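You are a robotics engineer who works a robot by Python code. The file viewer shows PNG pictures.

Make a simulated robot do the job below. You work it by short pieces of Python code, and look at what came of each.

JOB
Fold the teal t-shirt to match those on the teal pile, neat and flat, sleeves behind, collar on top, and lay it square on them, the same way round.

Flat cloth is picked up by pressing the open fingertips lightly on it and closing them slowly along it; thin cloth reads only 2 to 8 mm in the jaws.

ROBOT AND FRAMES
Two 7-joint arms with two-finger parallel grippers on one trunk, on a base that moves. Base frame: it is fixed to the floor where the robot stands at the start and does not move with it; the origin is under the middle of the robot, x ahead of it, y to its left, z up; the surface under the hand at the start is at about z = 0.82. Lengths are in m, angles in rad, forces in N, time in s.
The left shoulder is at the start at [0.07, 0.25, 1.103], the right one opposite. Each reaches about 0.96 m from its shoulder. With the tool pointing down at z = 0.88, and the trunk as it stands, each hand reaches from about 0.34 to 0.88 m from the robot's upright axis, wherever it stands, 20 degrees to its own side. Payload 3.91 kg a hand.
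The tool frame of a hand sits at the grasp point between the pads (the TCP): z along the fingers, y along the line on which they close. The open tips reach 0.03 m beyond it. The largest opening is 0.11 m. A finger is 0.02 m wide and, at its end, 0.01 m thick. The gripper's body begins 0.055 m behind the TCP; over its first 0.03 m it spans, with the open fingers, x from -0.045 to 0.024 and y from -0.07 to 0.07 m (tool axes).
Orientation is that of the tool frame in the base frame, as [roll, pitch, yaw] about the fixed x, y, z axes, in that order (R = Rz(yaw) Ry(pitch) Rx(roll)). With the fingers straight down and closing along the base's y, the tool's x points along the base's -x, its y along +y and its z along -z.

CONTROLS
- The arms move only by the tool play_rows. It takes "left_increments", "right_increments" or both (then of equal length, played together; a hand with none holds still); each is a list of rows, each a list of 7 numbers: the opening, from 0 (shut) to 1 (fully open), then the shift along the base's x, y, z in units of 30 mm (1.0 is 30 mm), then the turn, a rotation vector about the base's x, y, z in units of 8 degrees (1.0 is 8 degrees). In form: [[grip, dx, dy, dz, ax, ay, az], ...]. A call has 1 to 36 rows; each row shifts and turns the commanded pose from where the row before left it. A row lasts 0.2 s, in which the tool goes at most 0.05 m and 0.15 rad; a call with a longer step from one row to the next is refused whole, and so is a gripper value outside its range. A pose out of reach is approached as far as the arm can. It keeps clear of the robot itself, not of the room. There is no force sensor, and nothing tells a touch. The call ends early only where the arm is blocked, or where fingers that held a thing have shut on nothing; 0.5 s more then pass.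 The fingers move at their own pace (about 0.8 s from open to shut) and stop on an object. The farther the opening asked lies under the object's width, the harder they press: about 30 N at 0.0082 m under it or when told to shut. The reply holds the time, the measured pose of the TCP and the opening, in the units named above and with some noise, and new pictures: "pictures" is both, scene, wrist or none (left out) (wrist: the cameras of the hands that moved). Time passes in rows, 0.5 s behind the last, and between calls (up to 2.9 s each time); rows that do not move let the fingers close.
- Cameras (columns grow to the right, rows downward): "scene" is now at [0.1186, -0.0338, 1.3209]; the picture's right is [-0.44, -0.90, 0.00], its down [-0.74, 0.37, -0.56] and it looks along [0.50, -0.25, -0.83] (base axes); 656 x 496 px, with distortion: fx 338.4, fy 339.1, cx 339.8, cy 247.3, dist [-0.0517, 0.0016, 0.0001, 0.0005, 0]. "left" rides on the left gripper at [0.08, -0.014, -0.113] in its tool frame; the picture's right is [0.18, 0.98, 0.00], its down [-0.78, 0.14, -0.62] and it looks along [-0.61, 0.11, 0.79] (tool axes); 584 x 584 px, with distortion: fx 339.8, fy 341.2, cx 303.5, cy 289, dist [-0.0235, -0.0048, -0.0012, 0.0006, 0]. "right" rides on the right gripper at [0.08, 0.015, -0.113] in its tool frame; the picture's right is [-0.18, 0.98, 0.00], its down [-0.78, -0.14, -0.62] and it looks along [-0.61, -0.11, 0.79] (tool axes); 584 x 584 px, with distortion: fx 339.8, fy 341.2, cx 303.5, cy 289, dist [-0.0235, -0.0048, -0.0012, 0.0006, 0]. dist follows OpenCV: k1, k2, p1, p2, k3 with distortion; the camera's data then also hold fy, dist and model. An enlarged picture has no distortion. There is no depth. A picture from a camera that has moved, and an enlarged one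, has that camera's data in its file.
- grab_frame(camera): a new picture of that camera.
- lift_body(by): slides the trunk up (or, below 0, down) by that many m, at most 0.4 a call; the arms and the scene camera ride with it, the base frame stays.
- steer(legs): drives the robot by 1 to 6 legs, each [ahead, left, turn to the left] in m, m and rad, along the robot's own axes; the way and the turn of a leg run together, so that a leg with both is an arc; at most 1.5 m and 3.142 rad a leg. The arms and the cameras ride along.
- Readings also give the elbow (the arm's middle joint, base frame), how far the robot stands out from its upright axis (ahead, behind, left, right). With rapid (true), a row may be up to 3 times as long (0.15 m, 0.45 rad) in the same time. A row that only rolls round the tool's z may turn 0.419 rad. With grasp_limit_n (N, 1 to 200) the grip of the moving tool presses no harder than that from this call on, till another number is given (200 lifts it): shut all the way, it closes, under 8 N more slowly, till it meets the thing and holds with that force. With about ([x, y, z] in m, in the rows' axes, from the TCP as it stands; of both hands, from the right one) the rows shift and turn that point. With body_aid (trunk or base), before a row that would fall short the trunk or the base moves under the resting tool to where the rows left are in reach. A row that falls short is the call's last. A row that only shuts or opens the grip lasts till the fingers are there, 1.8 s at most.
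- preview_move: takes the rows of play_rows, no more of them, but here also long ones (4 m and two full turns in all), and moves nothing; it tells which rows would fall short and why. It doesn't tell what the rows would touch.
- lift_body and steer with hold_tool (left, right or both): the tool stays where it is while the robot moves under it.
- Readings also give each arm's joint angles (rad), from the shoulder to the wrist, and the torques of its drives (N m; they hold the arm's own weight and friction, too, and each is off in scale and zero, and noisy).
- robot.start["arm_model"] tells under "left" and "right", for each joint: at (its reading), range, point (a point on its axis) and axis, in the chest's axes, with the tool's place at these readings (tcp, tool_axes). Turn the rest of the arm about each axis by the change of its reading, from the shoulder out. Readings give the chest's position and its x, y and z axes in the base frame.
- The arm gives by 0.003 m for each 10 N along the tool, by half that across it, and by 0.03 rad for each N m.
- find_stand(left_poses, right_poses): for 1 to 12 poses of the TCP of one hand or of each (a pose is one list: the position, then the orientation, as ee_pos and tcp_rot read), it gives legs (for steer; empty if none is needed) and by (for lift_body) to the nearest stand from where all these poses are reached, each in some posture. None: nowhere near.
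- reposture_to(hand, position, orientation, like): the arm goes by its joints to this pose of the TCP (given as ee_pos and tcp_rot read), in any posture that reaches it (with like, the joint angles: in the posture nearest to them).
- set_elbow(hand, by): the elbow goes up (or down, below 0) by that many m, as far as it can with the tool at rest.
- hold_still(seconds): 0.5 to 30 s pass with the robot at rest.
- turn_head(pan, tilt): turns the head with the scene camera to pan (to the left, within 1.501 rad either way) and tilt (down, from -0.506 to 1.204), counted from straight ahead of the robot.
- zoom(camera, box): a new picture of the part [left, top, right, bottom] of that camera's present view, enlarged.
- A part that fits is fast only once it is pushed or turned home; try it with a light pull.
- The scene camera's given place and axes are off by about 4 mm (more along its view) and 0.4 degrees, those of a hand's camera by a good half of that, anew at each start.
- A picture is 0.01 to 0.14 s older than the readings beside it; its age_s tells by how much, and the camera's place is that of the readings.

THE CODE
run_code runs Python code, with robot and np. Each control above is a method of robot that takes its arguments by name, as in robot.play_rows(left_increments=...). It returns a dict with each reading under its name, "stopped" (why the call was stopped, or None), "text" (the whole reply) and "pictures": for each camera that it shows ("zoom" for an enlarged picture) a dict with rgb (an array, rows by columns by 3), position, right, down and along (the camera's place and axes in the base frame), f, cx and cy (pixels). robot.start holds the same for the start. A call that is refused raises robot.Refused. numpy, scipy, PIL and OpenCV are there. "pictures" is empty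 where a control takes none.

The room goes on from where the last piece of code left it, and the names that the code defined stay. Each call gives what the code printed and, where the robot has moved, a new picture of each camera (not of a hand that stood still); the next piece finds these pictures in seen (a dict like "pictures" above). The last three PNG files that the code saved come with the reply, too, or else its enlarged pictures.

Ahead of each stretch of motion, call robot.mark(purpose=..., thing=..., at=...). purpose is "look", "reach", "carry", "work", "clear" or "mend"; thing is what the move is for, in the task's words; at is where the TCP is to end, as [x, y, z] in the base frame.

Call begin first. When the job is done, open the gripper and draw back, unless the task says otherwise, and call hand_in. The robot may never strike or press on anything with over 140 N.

Request:
begin()

```text
The code runs in /workdir/runs/start0.
t: 0.0
left_ee_pos: [0.5764, 0.0179, 1.1482]
left_tcp_rot: [3.138, 0.005, 3.136]
left_grip_width: 0.11
left_joint angles: [2.065, 0.3, -1.646, 1.459, -1.117, 1.693, -1.977]
left_joint torques: [28.48, -1.33, 8.0, -3.14, -0.06, 0.14, 0.19]
left_elbow: [0.4121, 0.349, 1.2858]
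right_ee_pos: [0.3689, -0.3992, 1.1486]
right_tcp_rot: [-3.138, -0.009, -3.138]
right_grip_width: 0.11
right_joint angles: [0.098, 1.997, 0.384, 2.136, -0.949, 1.724, -2.47]
right_joint torques: [7.42, 15.1, 7.01, -4.59, -0.01, 0.12, -0.01]
right_elbow: [0.0719, -0.611, 1.276]
trunk travel left (down, up): [-0.538, 0.402]
robot x, y, heading: [0.0029, 0.0005, 0.001]
stands out: [0.63, 0.29, 0.42, 0.7]
chest position: [0.0035, -0.0014, 1.1027]
chest axes: [[1.0, 0.0001, -0.0031], [-0.0001, 1.0, 0.0014], [0.0031, -0.0014, 1.0]]
head pan, tilt: [-0.461, 0.974]
at 0 s; pictures: scene, right, left
```

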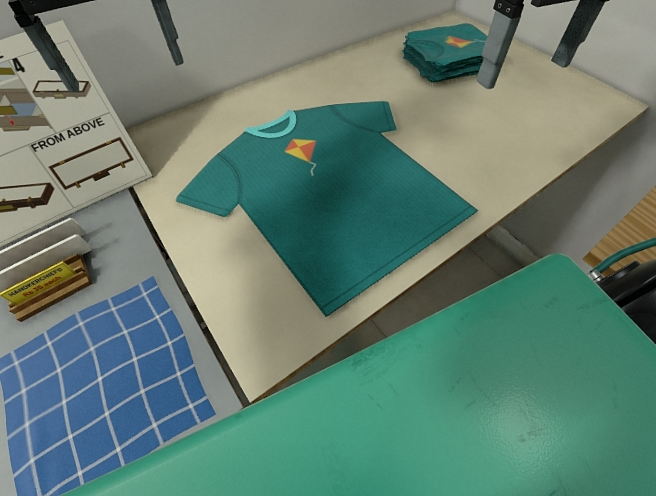

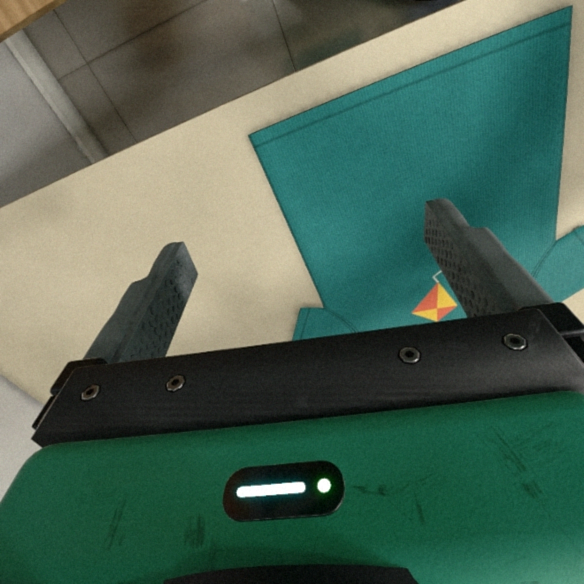

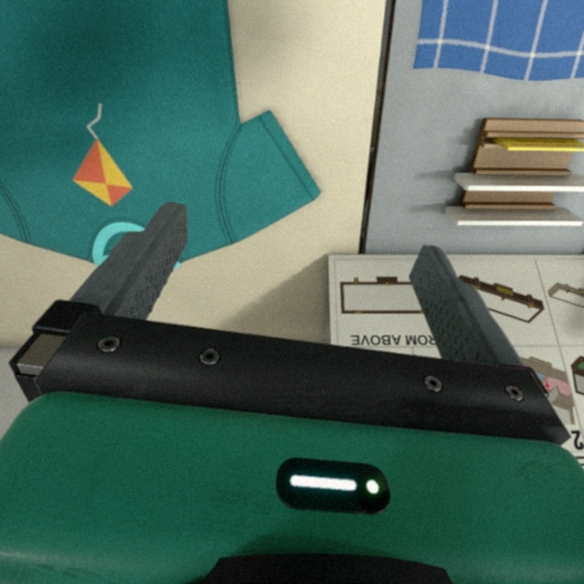

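```python
print(robot.start.keys())
for k,v in robot.start.items():
    if k not in('pictures','text'): print(k,v)
for c,p in robot.start['pictures'].items():
    print(c,{k:v for k,v in p.items() if k!='rgb'})
z=robot.zoom(camera='scene',box=[390,0,510,100])
print({k:v for k,v in z['pictures']['zoom'].items() if k!='rgb'}, z['pictures']['zoom']['rgb'].shape)
z2=robot.zoom(camera='scene',box=[160,70,500,330])
```

```text
dict_keys(['stopped', 'text', 't', 'left_ee_pos', 'left_tcp_rot', 'left_grip_width', 'left_joint angles', 'left_joint torques', 'left_elbow', 'right_ee_pos', 'right_tcp_rot', 'right_grip_width', 'right_joint angles', 'right_joint torques', 'right_elbow', 'trunk travel left (down, up)', 'robot x, y, heading', 'stands out', 'chest position', 'chest axes', 'head pan, tilt', 'pictures', 'arm_model'])
stopped None
t 0.0
left_ee_pos [0.5764, 0.0179, 1.1482]
left_tcp_rot [3.138, 0.005, 3.136]
left_grip_width 0.11
left_joint angles [2.065, 0.3, -1.646, 1.459, -1.117, 1.693, -1.977]
left_joint torques [28.48, -1.33, 8.0, -3.14, -0.06, 0.14, 0.19]
left_elbow [0.4121, 0.349, 1.2858]
right_ee_pos [0.3689, -0.3992, 1.1486]
right_tcp_rot [-3.138, -0.009, -3.138]
right_grip_width 0.11
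right_joint angles [0.098, 1.997, 0.384, 2.136, -0.949, 1.724, -2.47]
right_joint torques [7.42, 15.1, 7.01, -4.59, -0.01, 0.12, -0.01]
right_elbow [0.0719, -0.611, 1.276]
trunk travel left (down, up) [-0.538, 0.402]
robot x, y, heading [0.0029, 0.0005, 0.001]
stands out [0.63, 0.29, 0.42, 0.7]
chest position [0.0035, -0.0014, 1.1027]
chest axes [[1.0, 0.0001, -0.0031], [-0.0001, 1.0, 0.0014], [0.0031, -0.0014, 1.0]]
head pan, tilt [-0.461, 0.974]
arm_model {'left': {'at': [2.0649, 0.3002, -1.64602, 1.45997, -1.11753, 1.69332, -1.97763], 'range': [[-1.15192, 2.96706], [-0.40143, 2.56563], [-2.56563, 2.56563], [0.03491, 2.51327], [-2.86234, 2.86234], [-2.00713, 2.00713], [-3.00197, 3.00197]], 'point': [[0.0666, 0.1759, 0.0003], [0.0666, 0.2515, 0.0002], [0.1674, 0.2871, 0.0548], [0.4083, 0.351, 0.1838], [0.4701, 0.2508, 0.2076], [0.5673, 0.0209, 0.2392], [0.5679, 0.021, 0.1842]], 'axis': [[0.0, -1.0, 0.0014], [-0.4769, 0.0012, 0.8789], [-0.8396, -0.2964, -0.4552], [0.4561, 0.0706, -0.8871], [-0.3861, 0.9138, -0.1258], [0.9206, 0.3905, 0.0108], [-0.0113, -0.0009, 0.9999]], 'slides': [False, False, False, False, False, False, False], 'tcp': [0.5694, 0.0211, 0.0492], 'tool_axes': [[-0.9999, 0.0058, -0.0113], [0.0058, 1.0, 0.001], [0.0113, 0.0009, -0.9999]]}, 'right': {'at': [0.09844, 1.99596, 0.3838, 2.13541, -0.94876, 1.72351, -2.47051], 'range': [[-1.15192, 2.96706], [-0.40143, 2.56563], [-2.56563, 2.56563], [0.03491, 2.51327], [-2.86234, 2.86234], [-2.00713, 2.00713], [-3.00197, 3.00197]], 'point': [[0.0666, -0.1729, 0.0008], [0.0666, -0.2485, 0.0009], [0.0616, -0.3577, 0.0503], [0.0676, -0.6095, 0.1742], [0.1679, -0.5501, 0.203], [0.3622, -0.3945, 0.2396], [0.3621, -0.3949, 0.1846]], 'axis': [[0.0, -1.0, 0.0014], [-0.9949, -0.0001, -0.1013], [-0.0418, -0.9104, 0.4116], [-0.4581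, 0.3835, 0.8019], [0.7724, 0.6182, 0.1456], [-0.6244, 0.7811, -0.0037], [-0.0029, -0.0071, -1.0]], 'slides': [False, False, False, False, False, False, False], 'tcp': [0.3617, -0.3959, 0.0496], 'tool_axes': [[-1.0, -0.0033, 0.0029], [-0.0033, 1.0, -0.0071], [-0.0029, -0.0071, -1.0]]}}
scene {'position': array([ 0.1186, -0.0338,  1.3209]), 'right': array([-4.442e-01, -8.959e-01,  1.000e-04]), 'down': array([-0.7429,  0.3682, -0.5591]), 'along': array([ 0.5008, -0.2484, -0.8291]), 'f': 338.4, 'cx': 339.8, 'cy': 247.3, 'fy': 339.1, 'dist': array([-0.0517,  0.0016,  0.0001,  0.0005,  0.    ]), 'model': 'radial', 'age_s': 0.028}
right {'position': array([ 0.2896, -0.3848,  1.2627]), 'right': array([ 0.174 ,  0.9847, -0.008 ]), 'down': array([ 0.7813, -0.1332,  0.6098]), 'along': array([ 0.5994, -0.1123, -0.7926]), 'f': 339.8, 'cx': 303.5, 'cy': 289.0, 'fy': 341.2, 'dist': array([-0.0235, -0.0048, -0.0012,  0.0006,  0.    ]), 'model': 'radial', 'age_s': 0.046}
left {'position': array([0.4961, 0.0033, 1.2614]), 'right': array([-1.735e-01,  9.849e-01,  7.000e-04]), 'down': array([0.7727, 0.1357, 0.62  ]), 'along': array([ 0.6105,  0.108 , -0.7846]), 'f': 339.8, 'cx': 303.5, 'cy': 289.0, 'fy': 341.2, 'dist': array([-0.0235, -0.0048, -0.0012,  0.0006,  0.    ]), 'model': 'radial', 'age_s': 0.051}
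{'position': array([ 0.1186, -0.0338,  1.3209]), 'right': array([-4.442e-01, -8.959e-01,  1.000e-04]), 'down': array([-0.7429,  0.3682, -0.5591]), 'along': array([ 0.5008, -0.2484, -0.8291]), 'f': 1554.3, 'cx': -196.5, 'cy': 1184.3, 'age_s': 0.028} (502, 656, 3)
at 0 s; pictures: 002_zoom.png, 003_zoom.png
```

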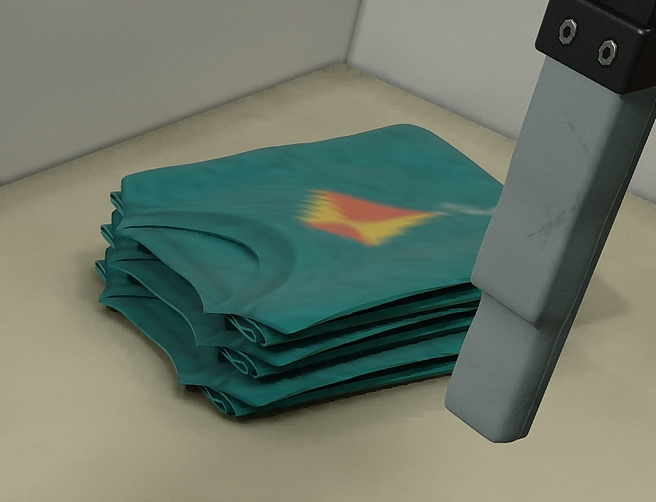

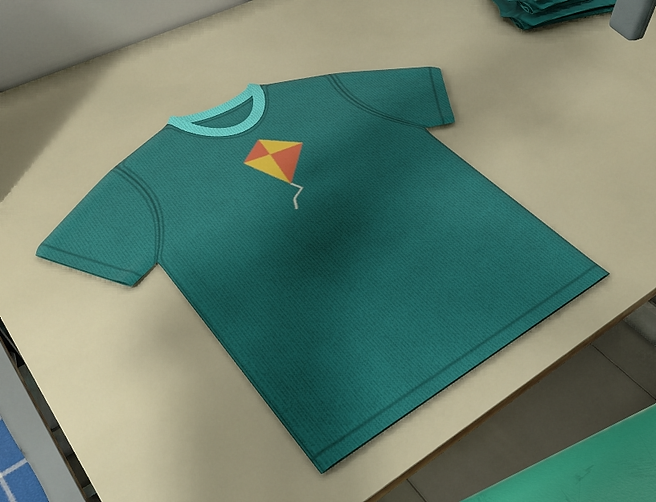

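```python
import cv2
from PIL import Image, ImageDraw
def proj(p,P):
    P=np.asarray(P,float); d=P-p['position']
    x=d@p['right']; y=d@p['down']; z=d@p['along']
    x=x/z;y=y/z
    if 'dist' in p and p.get('dist') is not None:
        k1,k2,p1,p2,k3=p['dist']; r2=x*x+y*y
        s=1+k1*r2+k2*r2*r2+k3*r2**3
        x,y=x*s+2*p1*x*y+p2*(r2+2*x*x), y*s+p1*(r2+2*y*y)+2*p2*x*y
        bad=(r2>2.5)|(z<=0)
        x=np.where(bad,1e3,x)
    return np.stack([p['f']*x+p['cx'],p.get('fy',p['f'])*y+p['cy']],-1)
def ray(p,uv):
    uv=np.asarray(uv,float).reshape(-1,2)
    K=np.array([[p['f'],0,p['cx']],[0,p.get('fy',p['f']),p['cy']],[0,0,1]])
    d=np.array(p['dist'],float) if p.get('dist') is not None else np.zeros(5)
    n=cv2.undistortPoints(uv.reshape(-1,1,2),K,d).reshape(-1,2)
    r=n[:,:1]*p['right']+n[:,1:]*p['down']+p['along']
    return r/np.linalg.norm(r,axis=1,keepdims=True)
def hit(p,uv,z):
    r=ray(p,uv); t=(z-p['position'][2])/r[:,2]
    return p['position']+r*t[:,None]
def tri(obs):
    A=np.zeros((3,3));b=np.zeros(3)
    for p,uv in obs:
        r=ray(p,uv)[0];M=np.eye(3)-np.outer(r,r);A+=M;b+=M@p['position']
    X=np.linalg.solve(A,b)
    return X,[np.round(proj(p,X)-np.array(uv),1) for p,uv in obs]
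def ortho(p,z,xr=(0.2,0.9),yr=(-1.0,0.2),res=0.001,grid=0.05,name=None):
    xs=np.arange(xr[1],xr[0],-res); ys=np.arange(yr[1],yr[0],-res)
    X,Y=np.meshgrid(xs,ys,indexing='ij')
    uv=proj(p,np.stack([X,Y,np.full_like(X,z)],-1)).astype(np.float32)
    im=cv2.remap(np.ascontiguousarray(p['rgb']),uv[...,0],uv[...,1],cv2.INTER_CUBIC)
    if grid:
        ov=im.copy()
        for gx in np.arange(np.ceil(xr[0]/grid)*grid,xr[1],grid):
            r=int(round((xr[1]-gx)/res)); cv2.line(ov,(0,r),(im.shape[1],r),(255,255,255),1)
        for gy in np.arange(np.ceil(yr[0]/grid)*grid,yr[1],grid):
            c=int(round((yr[1]-gy)/res)); cv2.line(ov,(c,0),(c,im.shape[0]),(255,255,255),1)
        im=cv2.addWeighted(ov,0.3,im,0.7,0)
        for gx in np.arange(np.ceil(xr[0]/grid)*grid,xr[1],grid):
            r=int(round((xr[1]-gx)/res)); cv2.putText(im,'%.2f'%gx,(0,r-2),0,0.4,(255,0,0),1)
        for gy in np.arange(np.ceil(yr[0]/grid)*grid,yr[1],grid):
            c=int(round((yr[1]-gy)/res)); cv2.putText(im,'%.2f'%gy,(c+1,12),0,0.35,(255,0,0),1)
    if name: Image.fromarray(im).save(name)
    return im
S=robot.start['pictures']
zs=z2['pictures']['zoom']; zp=z['pictures']['zoom']
print(tri([(zs,(36,255)),(S['left'],(321,193))]))
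print(tri([(zs,(135,287)),(S['left'],(271,110))]))
print(tri([(zs,(323,473)),(S['right'],(573,6))]))
print(tri([(zs,(610,273)),(S['right'],(248,134))]))
print(tri([(zs,(454,123)),(S['right'],(299,307))]))
print(tri([(zs,(267,153)),(S['right'],(436,306)),(S['left'],(104,182))]))
ortho(S['scene'],0.82,name='o.png');
```

```text
(array([0.67632081, 0.06080529, 0.81108211]), [array([ 0.9, -0.3]), array([0.6, 0.1])])
(array([ 0.58482007, -0.02068732,  0.81264636]), [array([-0.3,  0.2]), array([-0.4, -0. ])])
(array([ 0.31397079, -0.10826635,  0.81424313]), [array([0.9, 0.9]), array([0.3, 1. ])])
(array([ 0.38251365, -0.47427646,  0.80937601]), [array([1.9, 1.2]), array([1.2, 1.6])])
(array([ 0.67872514, -0.4652438 ,  0.80007785]), [array([0.2, 0.4]), array([0.1, 0.3])])
(array([ 0.70729409, -0.22633268,  0.81741149]), [array([6.4, 0.8]), array([1.9, 2.5]), array([4.2, 0. ])])
at 0 s; pictures: o.png
```

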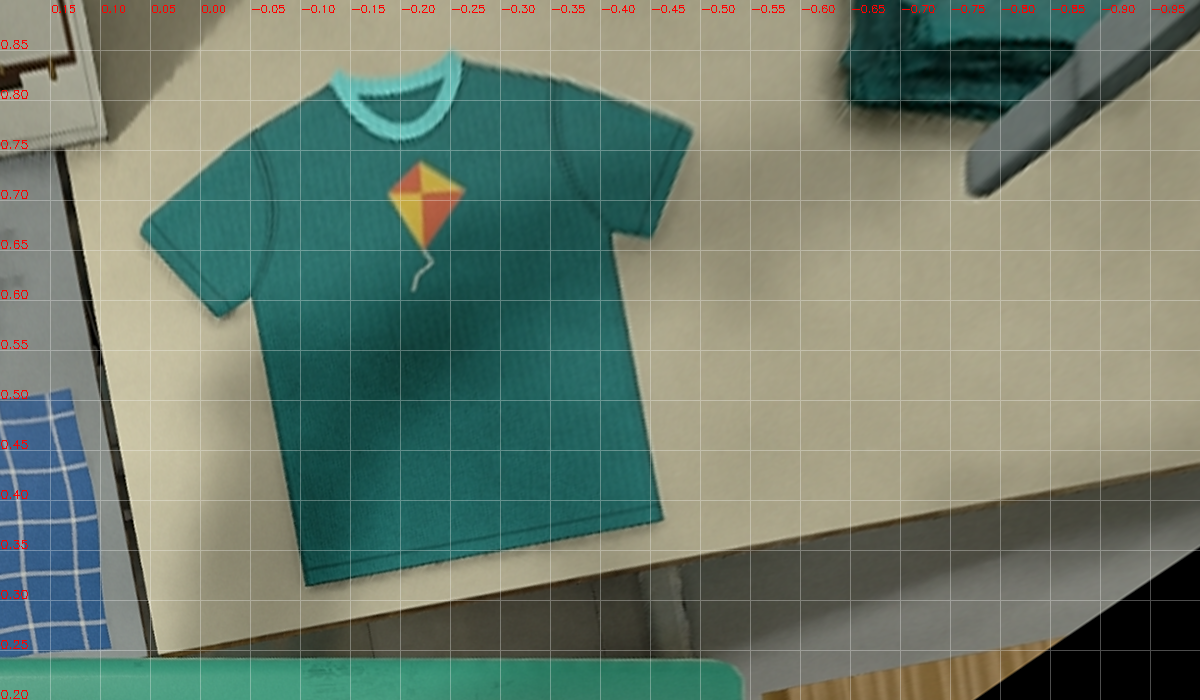

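```python
robot.mark(purpose='look',thing='teal pile',at=[0.3689,-0.3992,1.1486])
r=robot.turn_head(pan=-0.75,tilt=0.62)
s1=r['pictures']['scene']
print({k:v for k,v in s1.items() if k!='rgb'})
ortho(s1,0.81,xr=(0.1,1.3),yr=(-1.4,0.2),res=0.0015,grid=0.1,name='o.png');
```

```text
{'position': array([ 0.1192, -0.0624,  1.3495]), 'right': array([-0.6813, -0.732 ,  0.0011]), 'down': array([-0.4283,  0.3974, -0.8116]), 'along': array([ 0.5936, -0.5534, -0.5843]), 'f': 338.4, 'cx': 339.8, 'cy': 247.3, 'fy': 339.1, 'dist': array([-0.0517,  0.0016,  0.0001,  0.0005,  0.    ]), 'model': 'radial', 'age_s': 0.034}
at 1 s; pictures: scene, o.png
```

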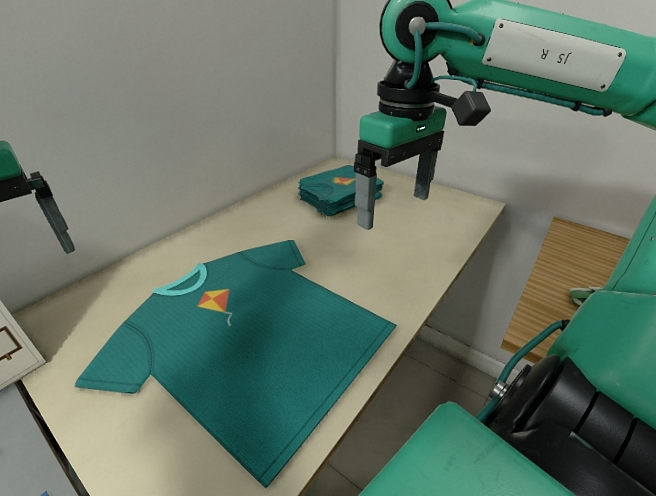

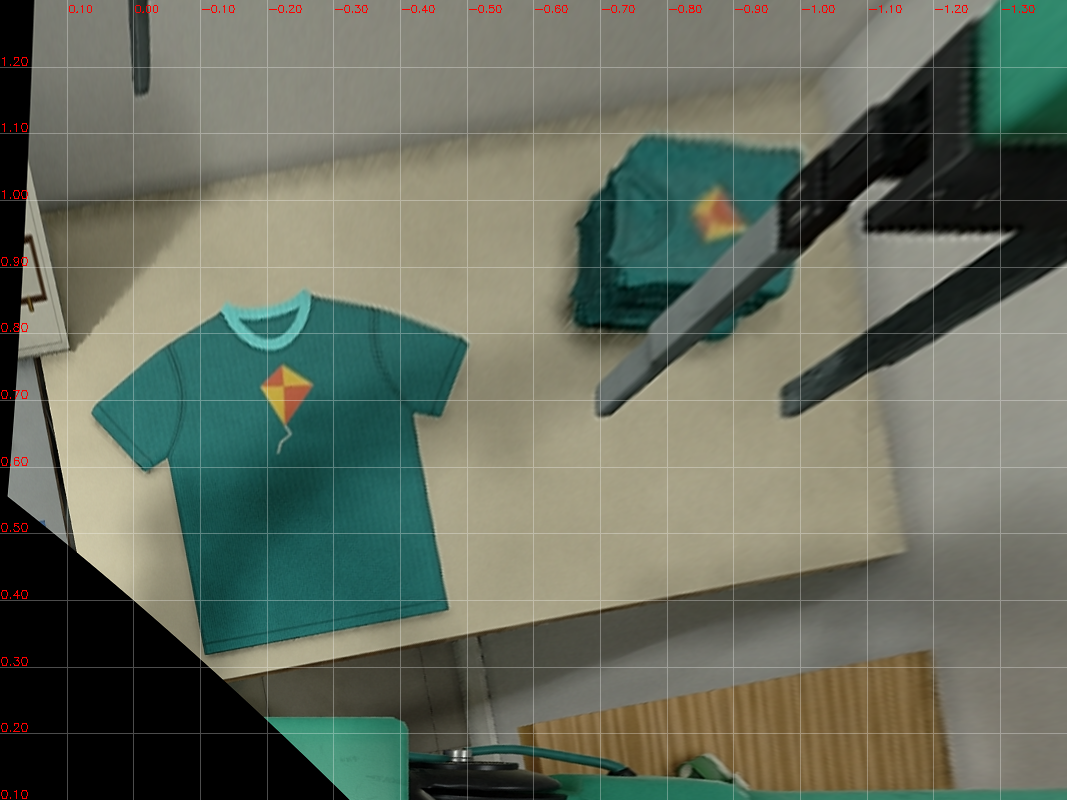

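```python
za=robot.zoom(camera='scene',box=[285,150,400,230])['pictures']['zoom']
zb=robot.zoom(camera='scene',box=[292,170,350,220])['pictures']['zoom']
Image.fromarray(za['rgb']).resize((1312,int(za['rgb'].shape[0]*2)),Image.LANCZOS).save('a.png')
Image.fromarray(zp['rgb']).resize((1312,int(zp['rgb'].shape[0]*2)),Image.LANCZOS).save('b.png')
Image.fromarray(zb['rgb']).save('c.png')
print(za['rgb'].shape)
```

```text
(502, 656, 3)
at 1 s; pictures: a.png, b.png, c.png
```

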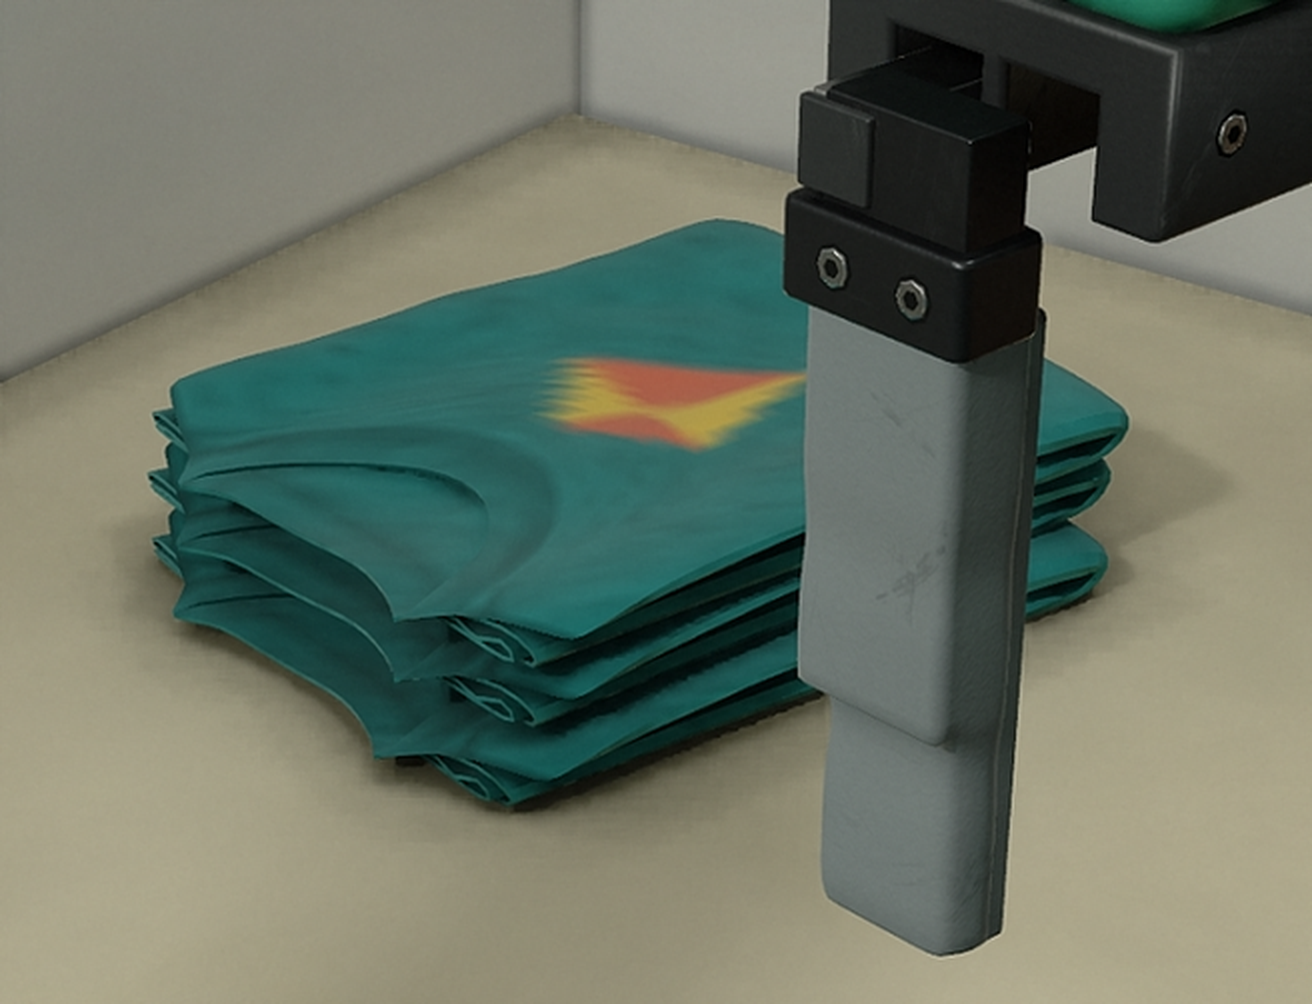

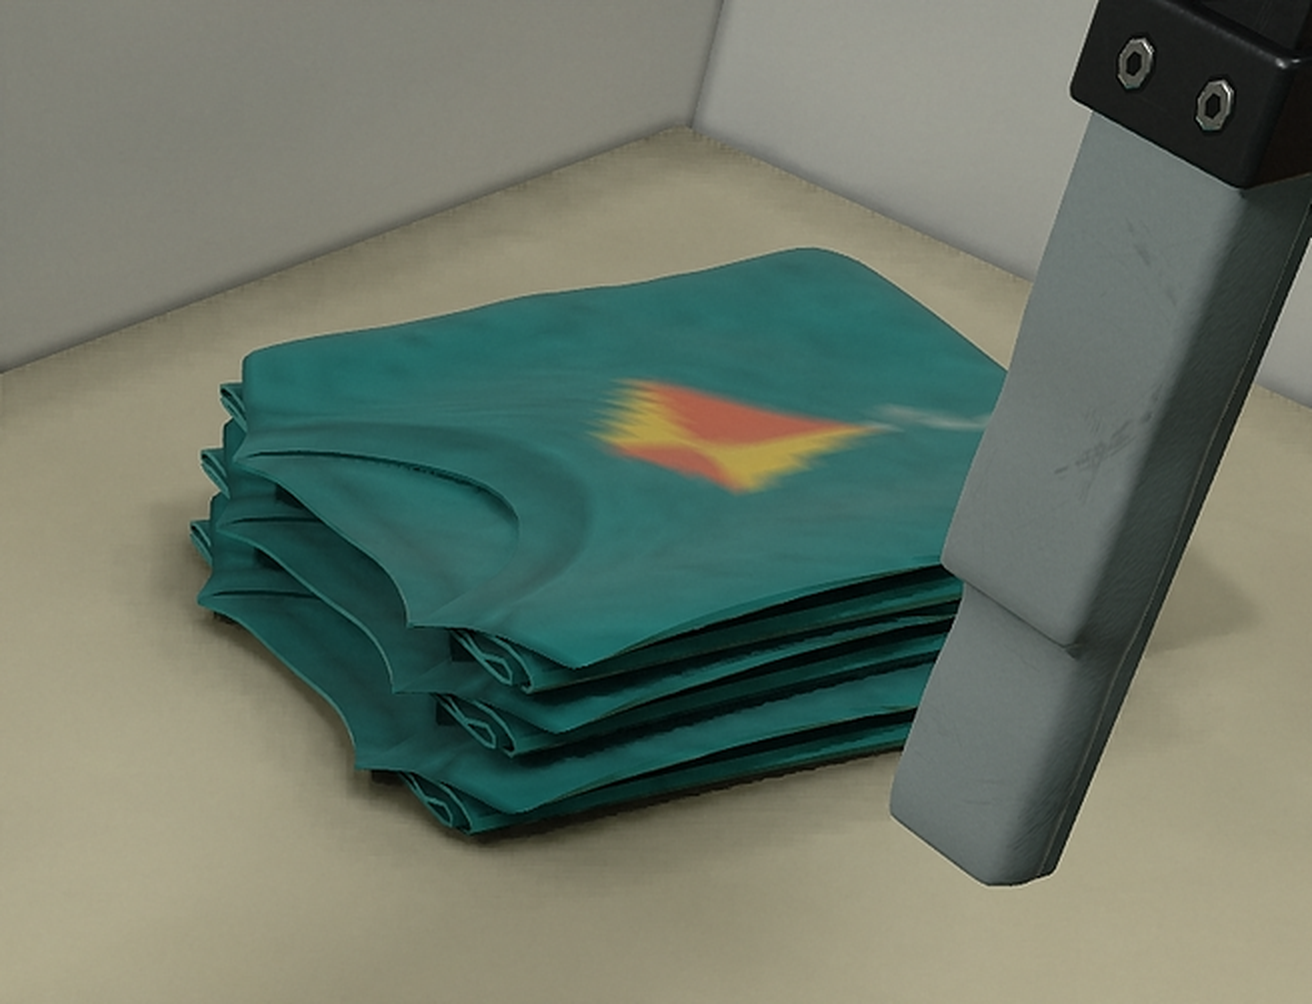

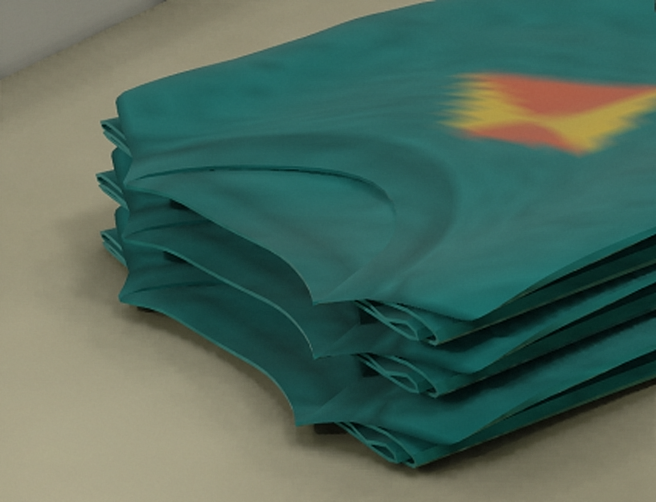

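```python
np.set_printoptions(precision=4,suppress=True)
h=lambda p:(p[0]/2,p[1]/2)
for nm,a,b in [('near collar corner',(578,637),(580,667)),('far collar corner',(175,385),(246,355)),('near neck',(396,619),(412,627)),('far neck',(180,487),(235,466)),('bottom hem',(510,806),(472,834)),('kite side',(700,449),(740,491)),('tablecorner',(578,115),(690,127))]:
    print(nm,tri([(za,h(a)),(zp,h(b))]))
print('bottom',hit(za,[h(p) for p in [(510,806),(1100,592),(160,562),(578,115)]],0.812))
for zz in (0.865,0.875,0.885):
    print(zz,hit(za,[h(p) for p in [(578,637),(175,385),(720,220),(1128,415),(396,619),(180,487),(700,449),(590,360)]],zz))
ortho(za,0.878,xr=(0.7,1.1),yr=(-1.0,-0.55),res=0.0005,grid=0.05,name='a.png');
ortho(zp,0.878,xr=(0.7,1.1),yr=(-1.0,-0.55),res=0.0005,grid=0.05,name='b.png');
```

```text
near collar corner (array([ 0.8021, -0.6823,  0.8566]), [array([1.5, 1.1]), array([-1.2, -1.3])])
far collar corner (array([ 1.0061, -0.7019,  0.8561]), [array([0.8, 0.6]), array([-0.6, -0.7])])
near neck (array([ 0.8508, -0.6593,  0.8512]), [array([2. , 1.4]), array([-1.5, -1.7])])
far neck (array([ 0.9573, -0.6667,  0.8506]), [array([2. , 1.5]), array([-1.6, -1.9])])
bottom hem (array([ 0.8044, -0.659 ,  0.8121]), [array([1.6, 1.2]), array([-1.2, -1.3])])
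kite side (array([ 0.8632, -0.7866,  0.8571]), [array([1.2, 0.9]), array([-0.9, -1.1])])
tablecorner (array([ 1.1868, -1.0332,  0.806 ]), [array([1.3, 1. ]), array([-1. , -1.3])])
bottom [[ 0.806  -0.6593  0.812 ]
 [ 0.7797 -0.8731  0.812 ]
 [ 0.9876 -0.6776  0.812 ]
 [ 1.1771 -1.023   0.812 ]]
0.865 [[ 0.7918 -0.672   0.865 ]
 [ 0.991  -0.6905  0.865 ]
 [ 0.9719 -0.899   0.865 ]
 [ 0.7834 -0.8838  0.865 ]
 [ 0.8324 -0.6431  0.865 ]
 [ 0.9352 -0.6495  0.865 ]
 [ 0.8525 -0.7753  0.865 ]
 [ 0.9199 -0.7937  0.865 ]]
0.875 [[ 0.7779 -0.6594  0.875 ]
 [ 0.973  -0.6775  0.875 ]
 [ 0.9543 -0.8817  0.875 ]
 [ 0.7697 -0.8669  0.875 ]
 [ 0.8177 -0.6311  0.875 ]
 [ 0.9184 -0.6374  0.875 ]
 [ 0.8374 -0.7606  0.875 ]
 [ 0.9034 -0.7786  0.875 ]]
0.885 [[ 0.764  -0.6468  0.885 ]
 [ 0.955  -0.6646  0.885 ]
 [ 0.9367 -0.8644  0.885 ]
 [ 0.7559 -0.8499  0.885 ]
 [ 0.803  -0.6191  0.885 ]
 [ 0.9015 -0.6252  0.885 ]
 [ 0.8223 -0.7458  0.885 ]
 [ 0.8868 -0.7636  0.885 ]]
at 1 s; pictures: a.png, b.png
```

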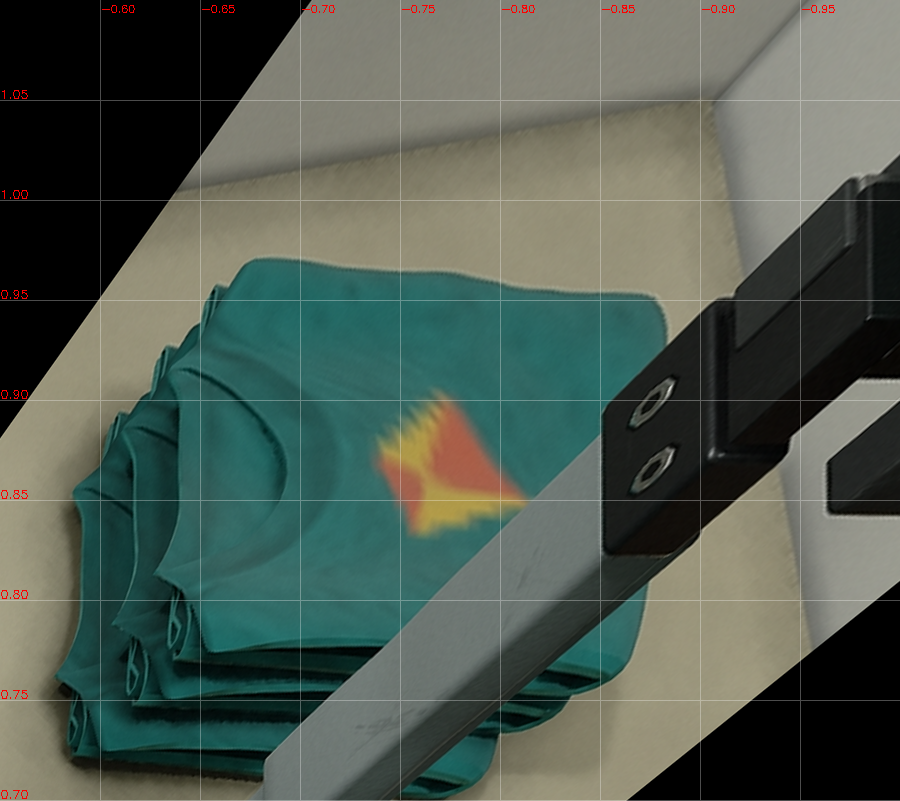

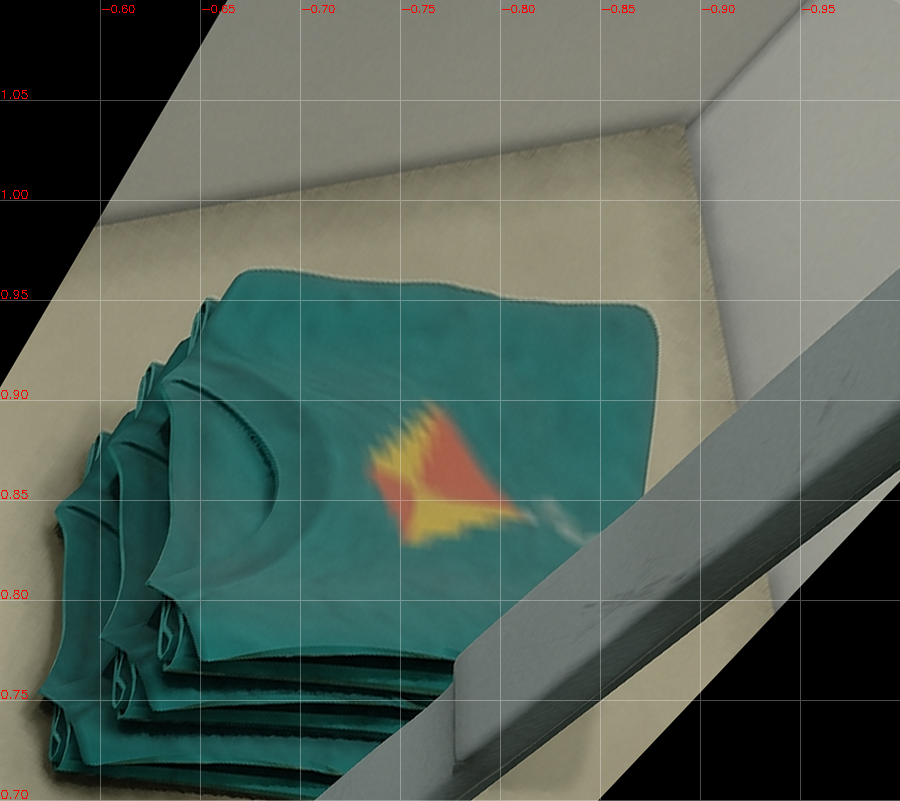

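```python
robot.mark(purpose='look',thing='floor along the table',at=[0.3689,-0.3992,1.1486])
r=robot.turn_head(pan=-1.35,tilt=0.85)
s2=r['pictures']['scene']
print({k:v for k,v in s2.items() if k!='rgb'})
ortho(s2,0.0,xr=(-1.0,1.2),yr=(-2.2,0.2),res=0.003,grid=0.2,name='o.png');
ortho(S['right'],0.0,xr=(-0.4,1.2),yr=(-1.6,0.4),res=0.003,grid=0.2,name='a.png');
```

```text
{'position': array([ 0.0717, -0.0791,  1.3305]), 'right': array([-0.9751, -0.2219,  0.0027]), 'down': array([-0.1683,  0.7318, -0.6604]), 'along': array([ 0.1446, -0.6444, -0.7509]), 'f': 338.4, 'cx': 339.8, 'cy': 247.3, 'fy': 339.1, 'dist': array([-0.0517,  0.0016,  0.0001,  0.0005,  0.    ]), 'model': 'radial', 'age_s': 0.033}
at 3 s; pictures: scene, o.png, a.png
```

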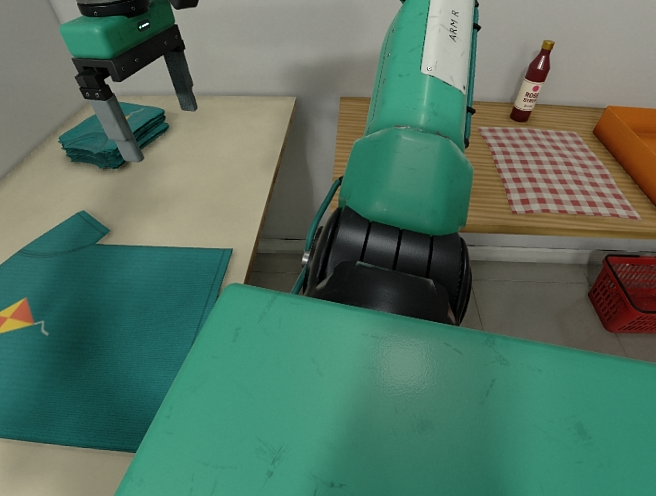

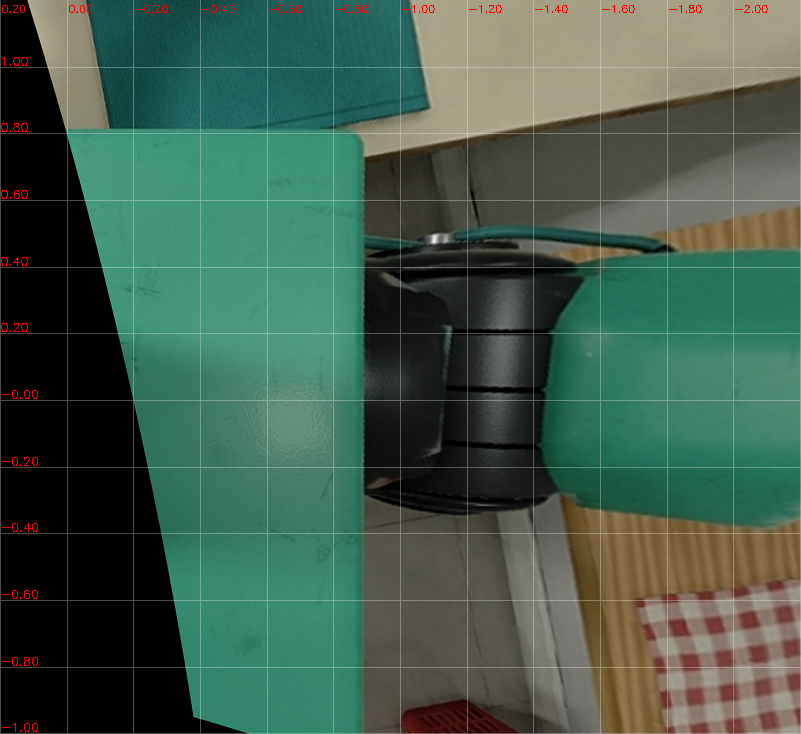

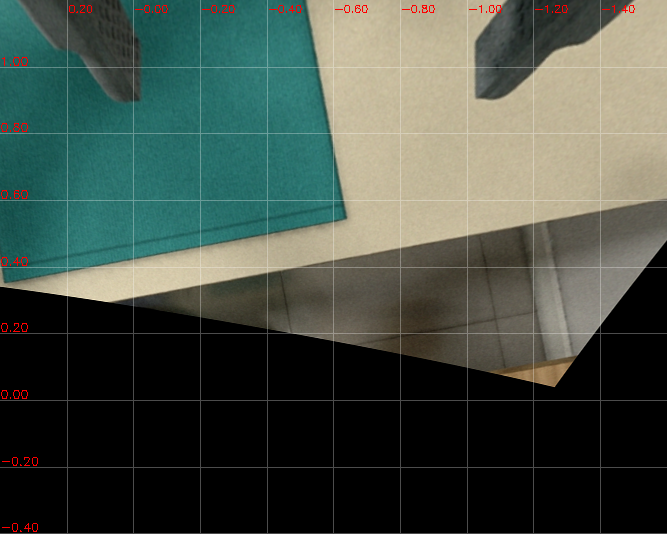

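```python
from scipy.spatial.transform import Rotation as Rot
ZT=0.812
e=hit(S['scene'],[(250,402),(648,108)],ZT); print(e, np.degrees(np.arctan2(e[1,0]-e[0,0],-(e[1,1]-e[0,1]))))
e=hit(s1,[(300,494),(505,205)],ZT); print(e, np.degrees(np.arctan2(e[1,0]-e[0,0],-(e[1,1]-e[0,1]))))
TH=np.radians(10.4)
RT=Rot.from_euler('z',TH).as_matrix()
toT=lambda P:np.asarray(P,float)@RT
toB=lambda P:np.asarray(P,float)@RT.T
print('table',toT(hit(S['scene'],[(250,402),(648,108),(128,128),(455,10)],ZT)))
print('table',toT(hit(s2,[(296,97),(246,283)],ZT)))
print('wood',toT(hit(s2,[(340,97),(470,231),(650,236),(519,120)],ZT)))
print('basket',toT(hit(s2,[(590,295),(608,331)],0)))
print('shirt',toT(hit(zs,[(323,473),(610,273),(159,262),(427,127),(36,255),(135,287),(439,68),(454,123),(168,118),(259,84)],ZT+0.003)))
print('sign',toT(hit(S['scene'],[(152,178)],ZT)), tri([(S['scene'],(152,177)),(S['left'],(329,255))]))
print('pile',toT(hit(za,[h(p) for p in [(578,637),(175,385),(720,220),(1128,415),(396,619),(180,487)]],0.858)))
AM=robot.start['arm_model']
def fk(side,q):
    m=AM[side]; R=np.eye(3); t=np.zeros(3); pts=[];axs=[]
    for i in range(7):
        p=R@np.array(m['point'][i])+t; a=R@np.array(m['axis'][i]); a=a/np.linalg.norm(a)
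        pts.append(p);axs.append(a)
        Ri=Rot.from_rotvec(a*(q[i]-m['at'][i])).as_matrix()
        R=Ri@R; t=Ri@(t-p)+p
    return R@np.array(m['tcp'])+t, R@np.array(m['tool_axes']).T, np.array(pts),np.array(axs)
for s in('left','right'):
    p,R,pts,_=fk(s,robot.start[s+'_joint angles']); print(p+robot.start['chest position'],np.linalg.norm(pts[3]-pts[1]),np.linalg.norm(pts[5]-pts[3]),np.linalg.norm(p-pts[5]))
```

```text
[[ 0.2479  0.0427  0.812 ]
 [ 0.4625 -1.1379  0.812 ]] 10.30268435457736
[[ 0.2794 -0.1375  0.812 ]
 [ 0.4665 -1.141   0.812 ]] 10.562428531722473
table [[ 0.2516 -0.0028  0.812 ]
 [ 0.2495 -1.2027  0.812 ]
 [ 0.9828 -0.0532  0.812 ]
 [ 0.9709 -1.2236  0.812 ]]
table [[ 0.252  -1.2194  0.812 ]
 [ 0.246  -0.4497  0.812 ]]
wood [[ 0.1022 -1.2254  0.812 ]
 [-0.2036 -0.6055  0.812 ]
 [-0.61   -0.6103  0.812 ]
 [-0.4687 -1.1057  0.812 ]]
basket [[-1.1095 -1.0098  0.    ]
 [-1.1096 -0.8192  0.    ]]
shirt [[ 0.2901 -0.1628  0.815 ]
 [ 0.2908 -0.5299  0.815 ]
 [ 0.585  -0.1613  0.815 ]
 [ 0.5851 -0.533   0.815 ]
 [ 0.672  -0.0613  0.815 ]
 [ 0.5693 -0.126   0.815 ]
 [ 0.6707 -0.6283  0.815 ]
 [ 0.5708 -0.5653  0.815 ]
 [ 0.7947 -0.2823  0.815 ]
 [ 0.7865 -0.4128  0.815 ]]
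sign [[ 0.7711 -0.0438  0.812 ]] (array([0.7754, 0.0953, 0.8072]), [array([ 0.7, -0.2]), array([1. , 0.1])])
pile [[ 0.6655 -0.8143  0.858 ]
 [ 0.8608 -0.8693  0.858 ]
 [ 0.8036 -1.0738  0.858 ]
 [ 0.6182 -1.0241  0.858 ]
 [ 0.7113 -0.7929  0.858 ]
 [ 0.8127 -0.8181  0.858 ]]
[0.5731 0.0196 1.1521] 0.4004598606148509 0.37056196305090516 0.1900117101596209
[ 0.365  -0.3972  1.1523] 0.4004433669564093 0.3705284332873661 0.19000581569362318
at 3 s; pictures: none, as the robot has not moved
```

```python
def Rtool(yaw,tilt=0,tiltdir=0):
    # yaw (table axes): direction of the tool's -x; tilt: fingers lean toward tiltdir (table axes)
    R0=Rot.from_euler('z',yaw)*Rot.from_matrix(np.diag([-1.,1,-1]))
    ax=np.array([np.sin(tiltdir),-np.cos(tiltdir),0])
    return Rot.from_matrix(RT)*Rot.from_rotvec(ax*tilt)*R0
def pose(pT,R): return list(map(float,toB(pT)))+list(map(float,R.as_euler('xyz')))
d=np.radians
def fs(L,Rr):
    kw={}
    if L: kw['left_poses']=L
    if Rr: kw['right_poses']=Rr
    r=robot.find_stand(**kw); return r
r=fs([pose([0.83,-0.85,0.89],Rtool(d(-14)))],[pose([0.69,-0.82,0.89],Rtool(d(-14)))]); print(r)
r=fs([pose([0.78,-1.06,0.89],Rtool(d(-14)))],[pose([0.64,-1.03,0.89],Rtool(d(-14)))]); print(r['text'])
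r=fs([pose([0.78,-1.06,0.89],Rtool(d(-14)))],None); print(r['text'])
r=fs(None,[pose([0.78,-1.06,0.89],Rtool(d(-14)))]); print(r['text'])
r=fs(None,[pose([0.95,-1.15,0.89],Rtool(d(-14)))]); print(r['text'])
r=fs([pose([0.78,-1.06,0.89],Rtool(d(-14),d(45),d(-55)))],[pose([0.64,-1.03,0.89],Rtool(d(-14),d(45),d(-35)))]); print(r['text'])
```

```text
{'stopped': None, 'text': 'legs: [[0.3, -0.525, 0.0], [0.0, 0.0, -0.524]]\nby: 0.0', 'legs': [[0.3, -0.525, 0.0], [0.0, 0.0, -0.524]], 'by': 0.0, 'pictures': {}}
legs: [[0.3, -0.525, 0.0], [0.0, 0.0, -0.524]]
by: 0.0
legs: [[0.225, -0.6, 0.0], [0.0, 0.0, -1.047]]
by: 0.0
legs: [[0.3, -0.375, 0.0], [0.0, 0.0, 0.262]]
by: 0.0
legs: None
by: None
legs: [[0.3, -0.525, 0.0], [0.0, 0.0, -0.524]]
by: 0.0
at 3 s; pictures: scene
```

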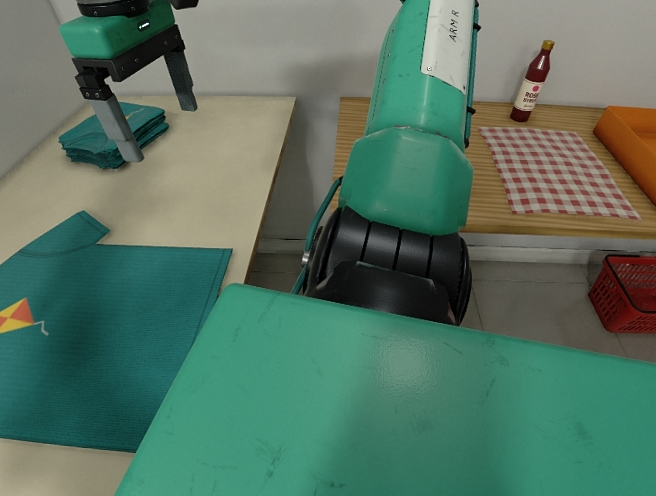

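```python
def st(r):
    if r['legs'] is None: return None
    if not r['legs']: return 'here',r['by']
    L=np.array(r['legs']).sum(0); return toT([L[0],L[1],0])[:2],round(np.degrees(L[2]-TH),1),r['by'],L[:2]
for X in (0.9,0.95,1.0,1.05,1.1,1.15,1.2,1.3,1.4):
    print(X,st(fs([pose([X,0.1,0.95],Rtool(0))],[pose([X,-0.3,0.95],Rtool(0))])))
for Y in (-0.9,-1.0,-1.1,-1.2,-1.3,-1.4,-1.5):
    print(Y,st(fs([pose([0.0,Y,0.95],Rtool(d(-90)))],[pose([-0.4,Y,0.95],Rtool(d(-90)))])))
```

```text
0.9 (array([ 0.2815, -0.1279]), np.float64(4.6), 0.0, array([ 0.3  , -0.075]))
0.95 (array([ 0.2815, -0.1279]), np.float64(4.6), 0.0, array([ 0.3  , -0.075]))
1.0 (array([ 0.2815, -0.1279]), np.float64(4.6), 0.0, array([ 0.3  , -0.075]))
1.05 None
1.1 None
1.15 None
1.2 None
1.3 None
1.4 None
-0.9 (array([-0.155 , -0.4291]), np.float64(-40.4), 0.1, array([-0.075, -0.45 ]))
-1.0 (array([-0.0812, -0.4426]), np.float64(-70.4), 0.0, array([ 0.  , -0.45]))
-1.1 (array([-0.1685, -0.5028]), np.float64(-70.4), 0.0, array([-0.075, -0.525]))
-1.2 (array([-0.3432, -0.6233]), np.float64(-70.4), 0.0, array([-0.225, -0.675]))
-1.3 (array([-0.1956, -0.6504]), np.float64(-100.4), 0.0, array([-0.075, -0.675]))
-1.4 (array([-0.1956, -0.6504]), np.float64(-100.4), 0.0, array([-0.075, -0.675]))
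-1.5 None
at 3 s; pictures: scene
```

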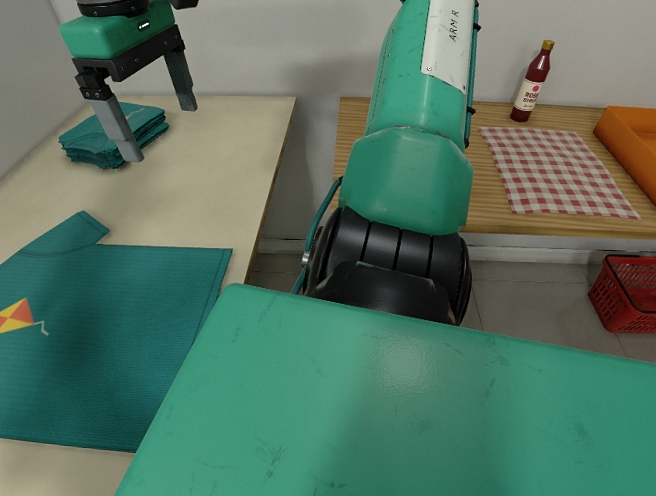

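```python
state={k:v for k,v in robot.start.items()}
def cur(side):
    return np.array(state[side+'_ee_pos']),Rot.from_euler('xyz',state[side+'_tcp_rot'])
def row(g,p0,R0,p1,R1):
    return [float(g)]+list(map(float,(p1-p0)/0.03))+list(map(float,(R1*R0.inv()).as_rotvec()/np.radians(8)))
Rb=lambda yaw:Rot.from_euler('z',yaw)*Rot.from_matrix(np.diag([-1.,1,-1]))
def pv(side,pts,other=None):
    p,R=cur(side); rows=[]
    for q,Rq in pts:
        q=np.array(q,float); rows.append(row(1,p,R,q,Rq)); p,R=q,Rq
    kw={side+'_increments':rows}
    if other:
        o='left' if side=='right' else 'right'
        p,R=cur(o); rr=[]
        for q,Rq in other:
            q=np.array(q,float); rr.append(row(1,p,R,q,Rq)); p,R=q,Rq
        kw[o+'_increments']=rr
    return robot.preview_move(**kw)
r=pv('right',[([0.45,-0.2,0.9],Rb(d(35))),([0.30,0.1,0.9],Rb(d(35)))],[([0.6,0.4,0.9],Rb(d(35)))]*2); print(r)
for zz in (0.85,1.25):
  for x,y in [(0.36,0.2),(0.33,0.15),(0.33,0.05),(0.30,0.05),(0.27,0.05),(0.3,-0.05),(0.27,-0.1)]:
    r=pv('right',[([0.45,-0.2,zz],Rb(d(35))),([x,y,zz],Rb(d(35)))],[([0.6,0.45,zz],Rb(d(35)))]*2); print(zz,x,y,r['text'][:300].replace('\n',' | '))
```

```text
{'stopped': None, 'text': 'right hand would fall short: row 2 (row 2: joint 1, 2 at its end (1 is at the shoulder); short by 0.239 m and 0.0 rad; another posture of the arm reaches the last pose; with body_aid the robot looks for a place from which the rows are in reach)', 'right hand would fall short': 'row 2 (row 2: joint 1, 2 at its end (1 is at the shoulder); short by 0.239 m and 0.0 rad; another posture of the arm reaches the last pose; with body_aid the robot looks for a place from which the rows are in reach)', 'pictures': {}}
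0.85 0.36 0.2 right hand would fall short: row 2 (row 2: joint 1, 2 at its end (1 is at the shoulder); short by 0.35 m and 0.0 rad; another posture of the arm reaches the last pose; with body_aid the robot looks for a place from which the rows are in reach)
0.85 0.33 0.15 right hand would fall short: row 2 (row 2: joint 1, 2 at its end (1 is at the shoulder); short by 0.306 m and 0.0 rad; another posture of the arm reaches the last pose; with body_aid the robot looks for a place from which the rows are in reach)
0.85 0.33 0.05 right hand would fall short: row 2 (row 2: joint 1, 2 at its end (1 is at the shoulder); short by 0.209 m and 0.0 rad; another posture of the arm reaches the last pose; with body_aid the robot looks for a place from which the rows are in reach)
0.85 0.3 0.05 right hand would fall short: row 2 (row 2: joint 1, 2 at its end (1 is at the shoulder); short by 0.219 m and 0.0 rad; another posture of the arm reaches the last pose; with body_aid the robot looks for a place from which the rows are in reach)
0.85 0.27 0.05 right hand would fall short: row 2 (row 2: joint 1, 2 at its end (1 is at the shoulder); short by 0.232 m and 0.0 rad; another posture of the arm reaches the last pose; with body_aid the robot looks for a place from which the rows are in reach)
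0.85 0.3 -0.05 right hand would fall short: row 2 (row 2: joint 1, 2 at its end (1 is at the shoulder); short by 0.123 m and 0.0 rad; another posture of the arm reaches the last pose; with body_aid the robot looks for a place from which the rows are in reach)
0.85 0.27 -0.1 right hand would fall short: row 2 (row 2: joint 1, 2 at its end (1 is at the shoulder); short by 0.083 m and 0.0 rad; the last pose is in reach with the trunk moved by 0.1 m; with body_aid the robot looks for a place from which the rows are in reach)
1.25 0.36 0.2 right hand would fall short: row 2 (row 2: joint 2 at its end (1 is at the shoulder); short by 0.321 m and 0.0 rad; another posture of the arm reaches the last pose; with body_aid the robot looks for a place from which the rows are in reach)
1.25 0.33 0.15 right hand would fall short: row 2 (row 2: joint 2 at its end (1 is at the shoulder); short by 0.276 m and 0.0 rad; another posture of the arm reaches the last pose; with body_aid the robot looks for a place from which the rows are in reach)
1.25 0.33 0.05 right hand would fall short: row 2 (row 2: joint 2 at its end (1 is at the shoulder); short by 0.174 m and 0.0 rad; another posture of the arm reaches the last pose; with body_aid the robot looks for a place from which the rows are in reach)
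1.25 0.3 0.05 right hand would fall short: row 2 (row 2: joint 2 at its end (1 is at the shoulder); short by 0.179 m and 0.0 rad; another posture of the arm reaches the last pose; with body_aid the robot looks for a place from which the rows are in reach)
1.25 0.27 0.05 right hand would fall short: row 2 (row 2: joint 2 at its end (1 is at the shoulder); short by 0.185 m and 0.0 rad; another posture of the arm reaches the last pose; with body_aid the robot looks for a place from which the rows are in reach)
1.25 0.3 -0.05 right hand would fall short: row 2 (row 2: joint 2 at its end (1 is at the shoulder); short by 0.062 m and 0.0 rad; another posture of the arm reaches the last pose; with body_aid the robot looks for a place from which the rows are in reach)
1.25 0.27 -0.1 every row is in reach
at 3 s; pictures: scene
```

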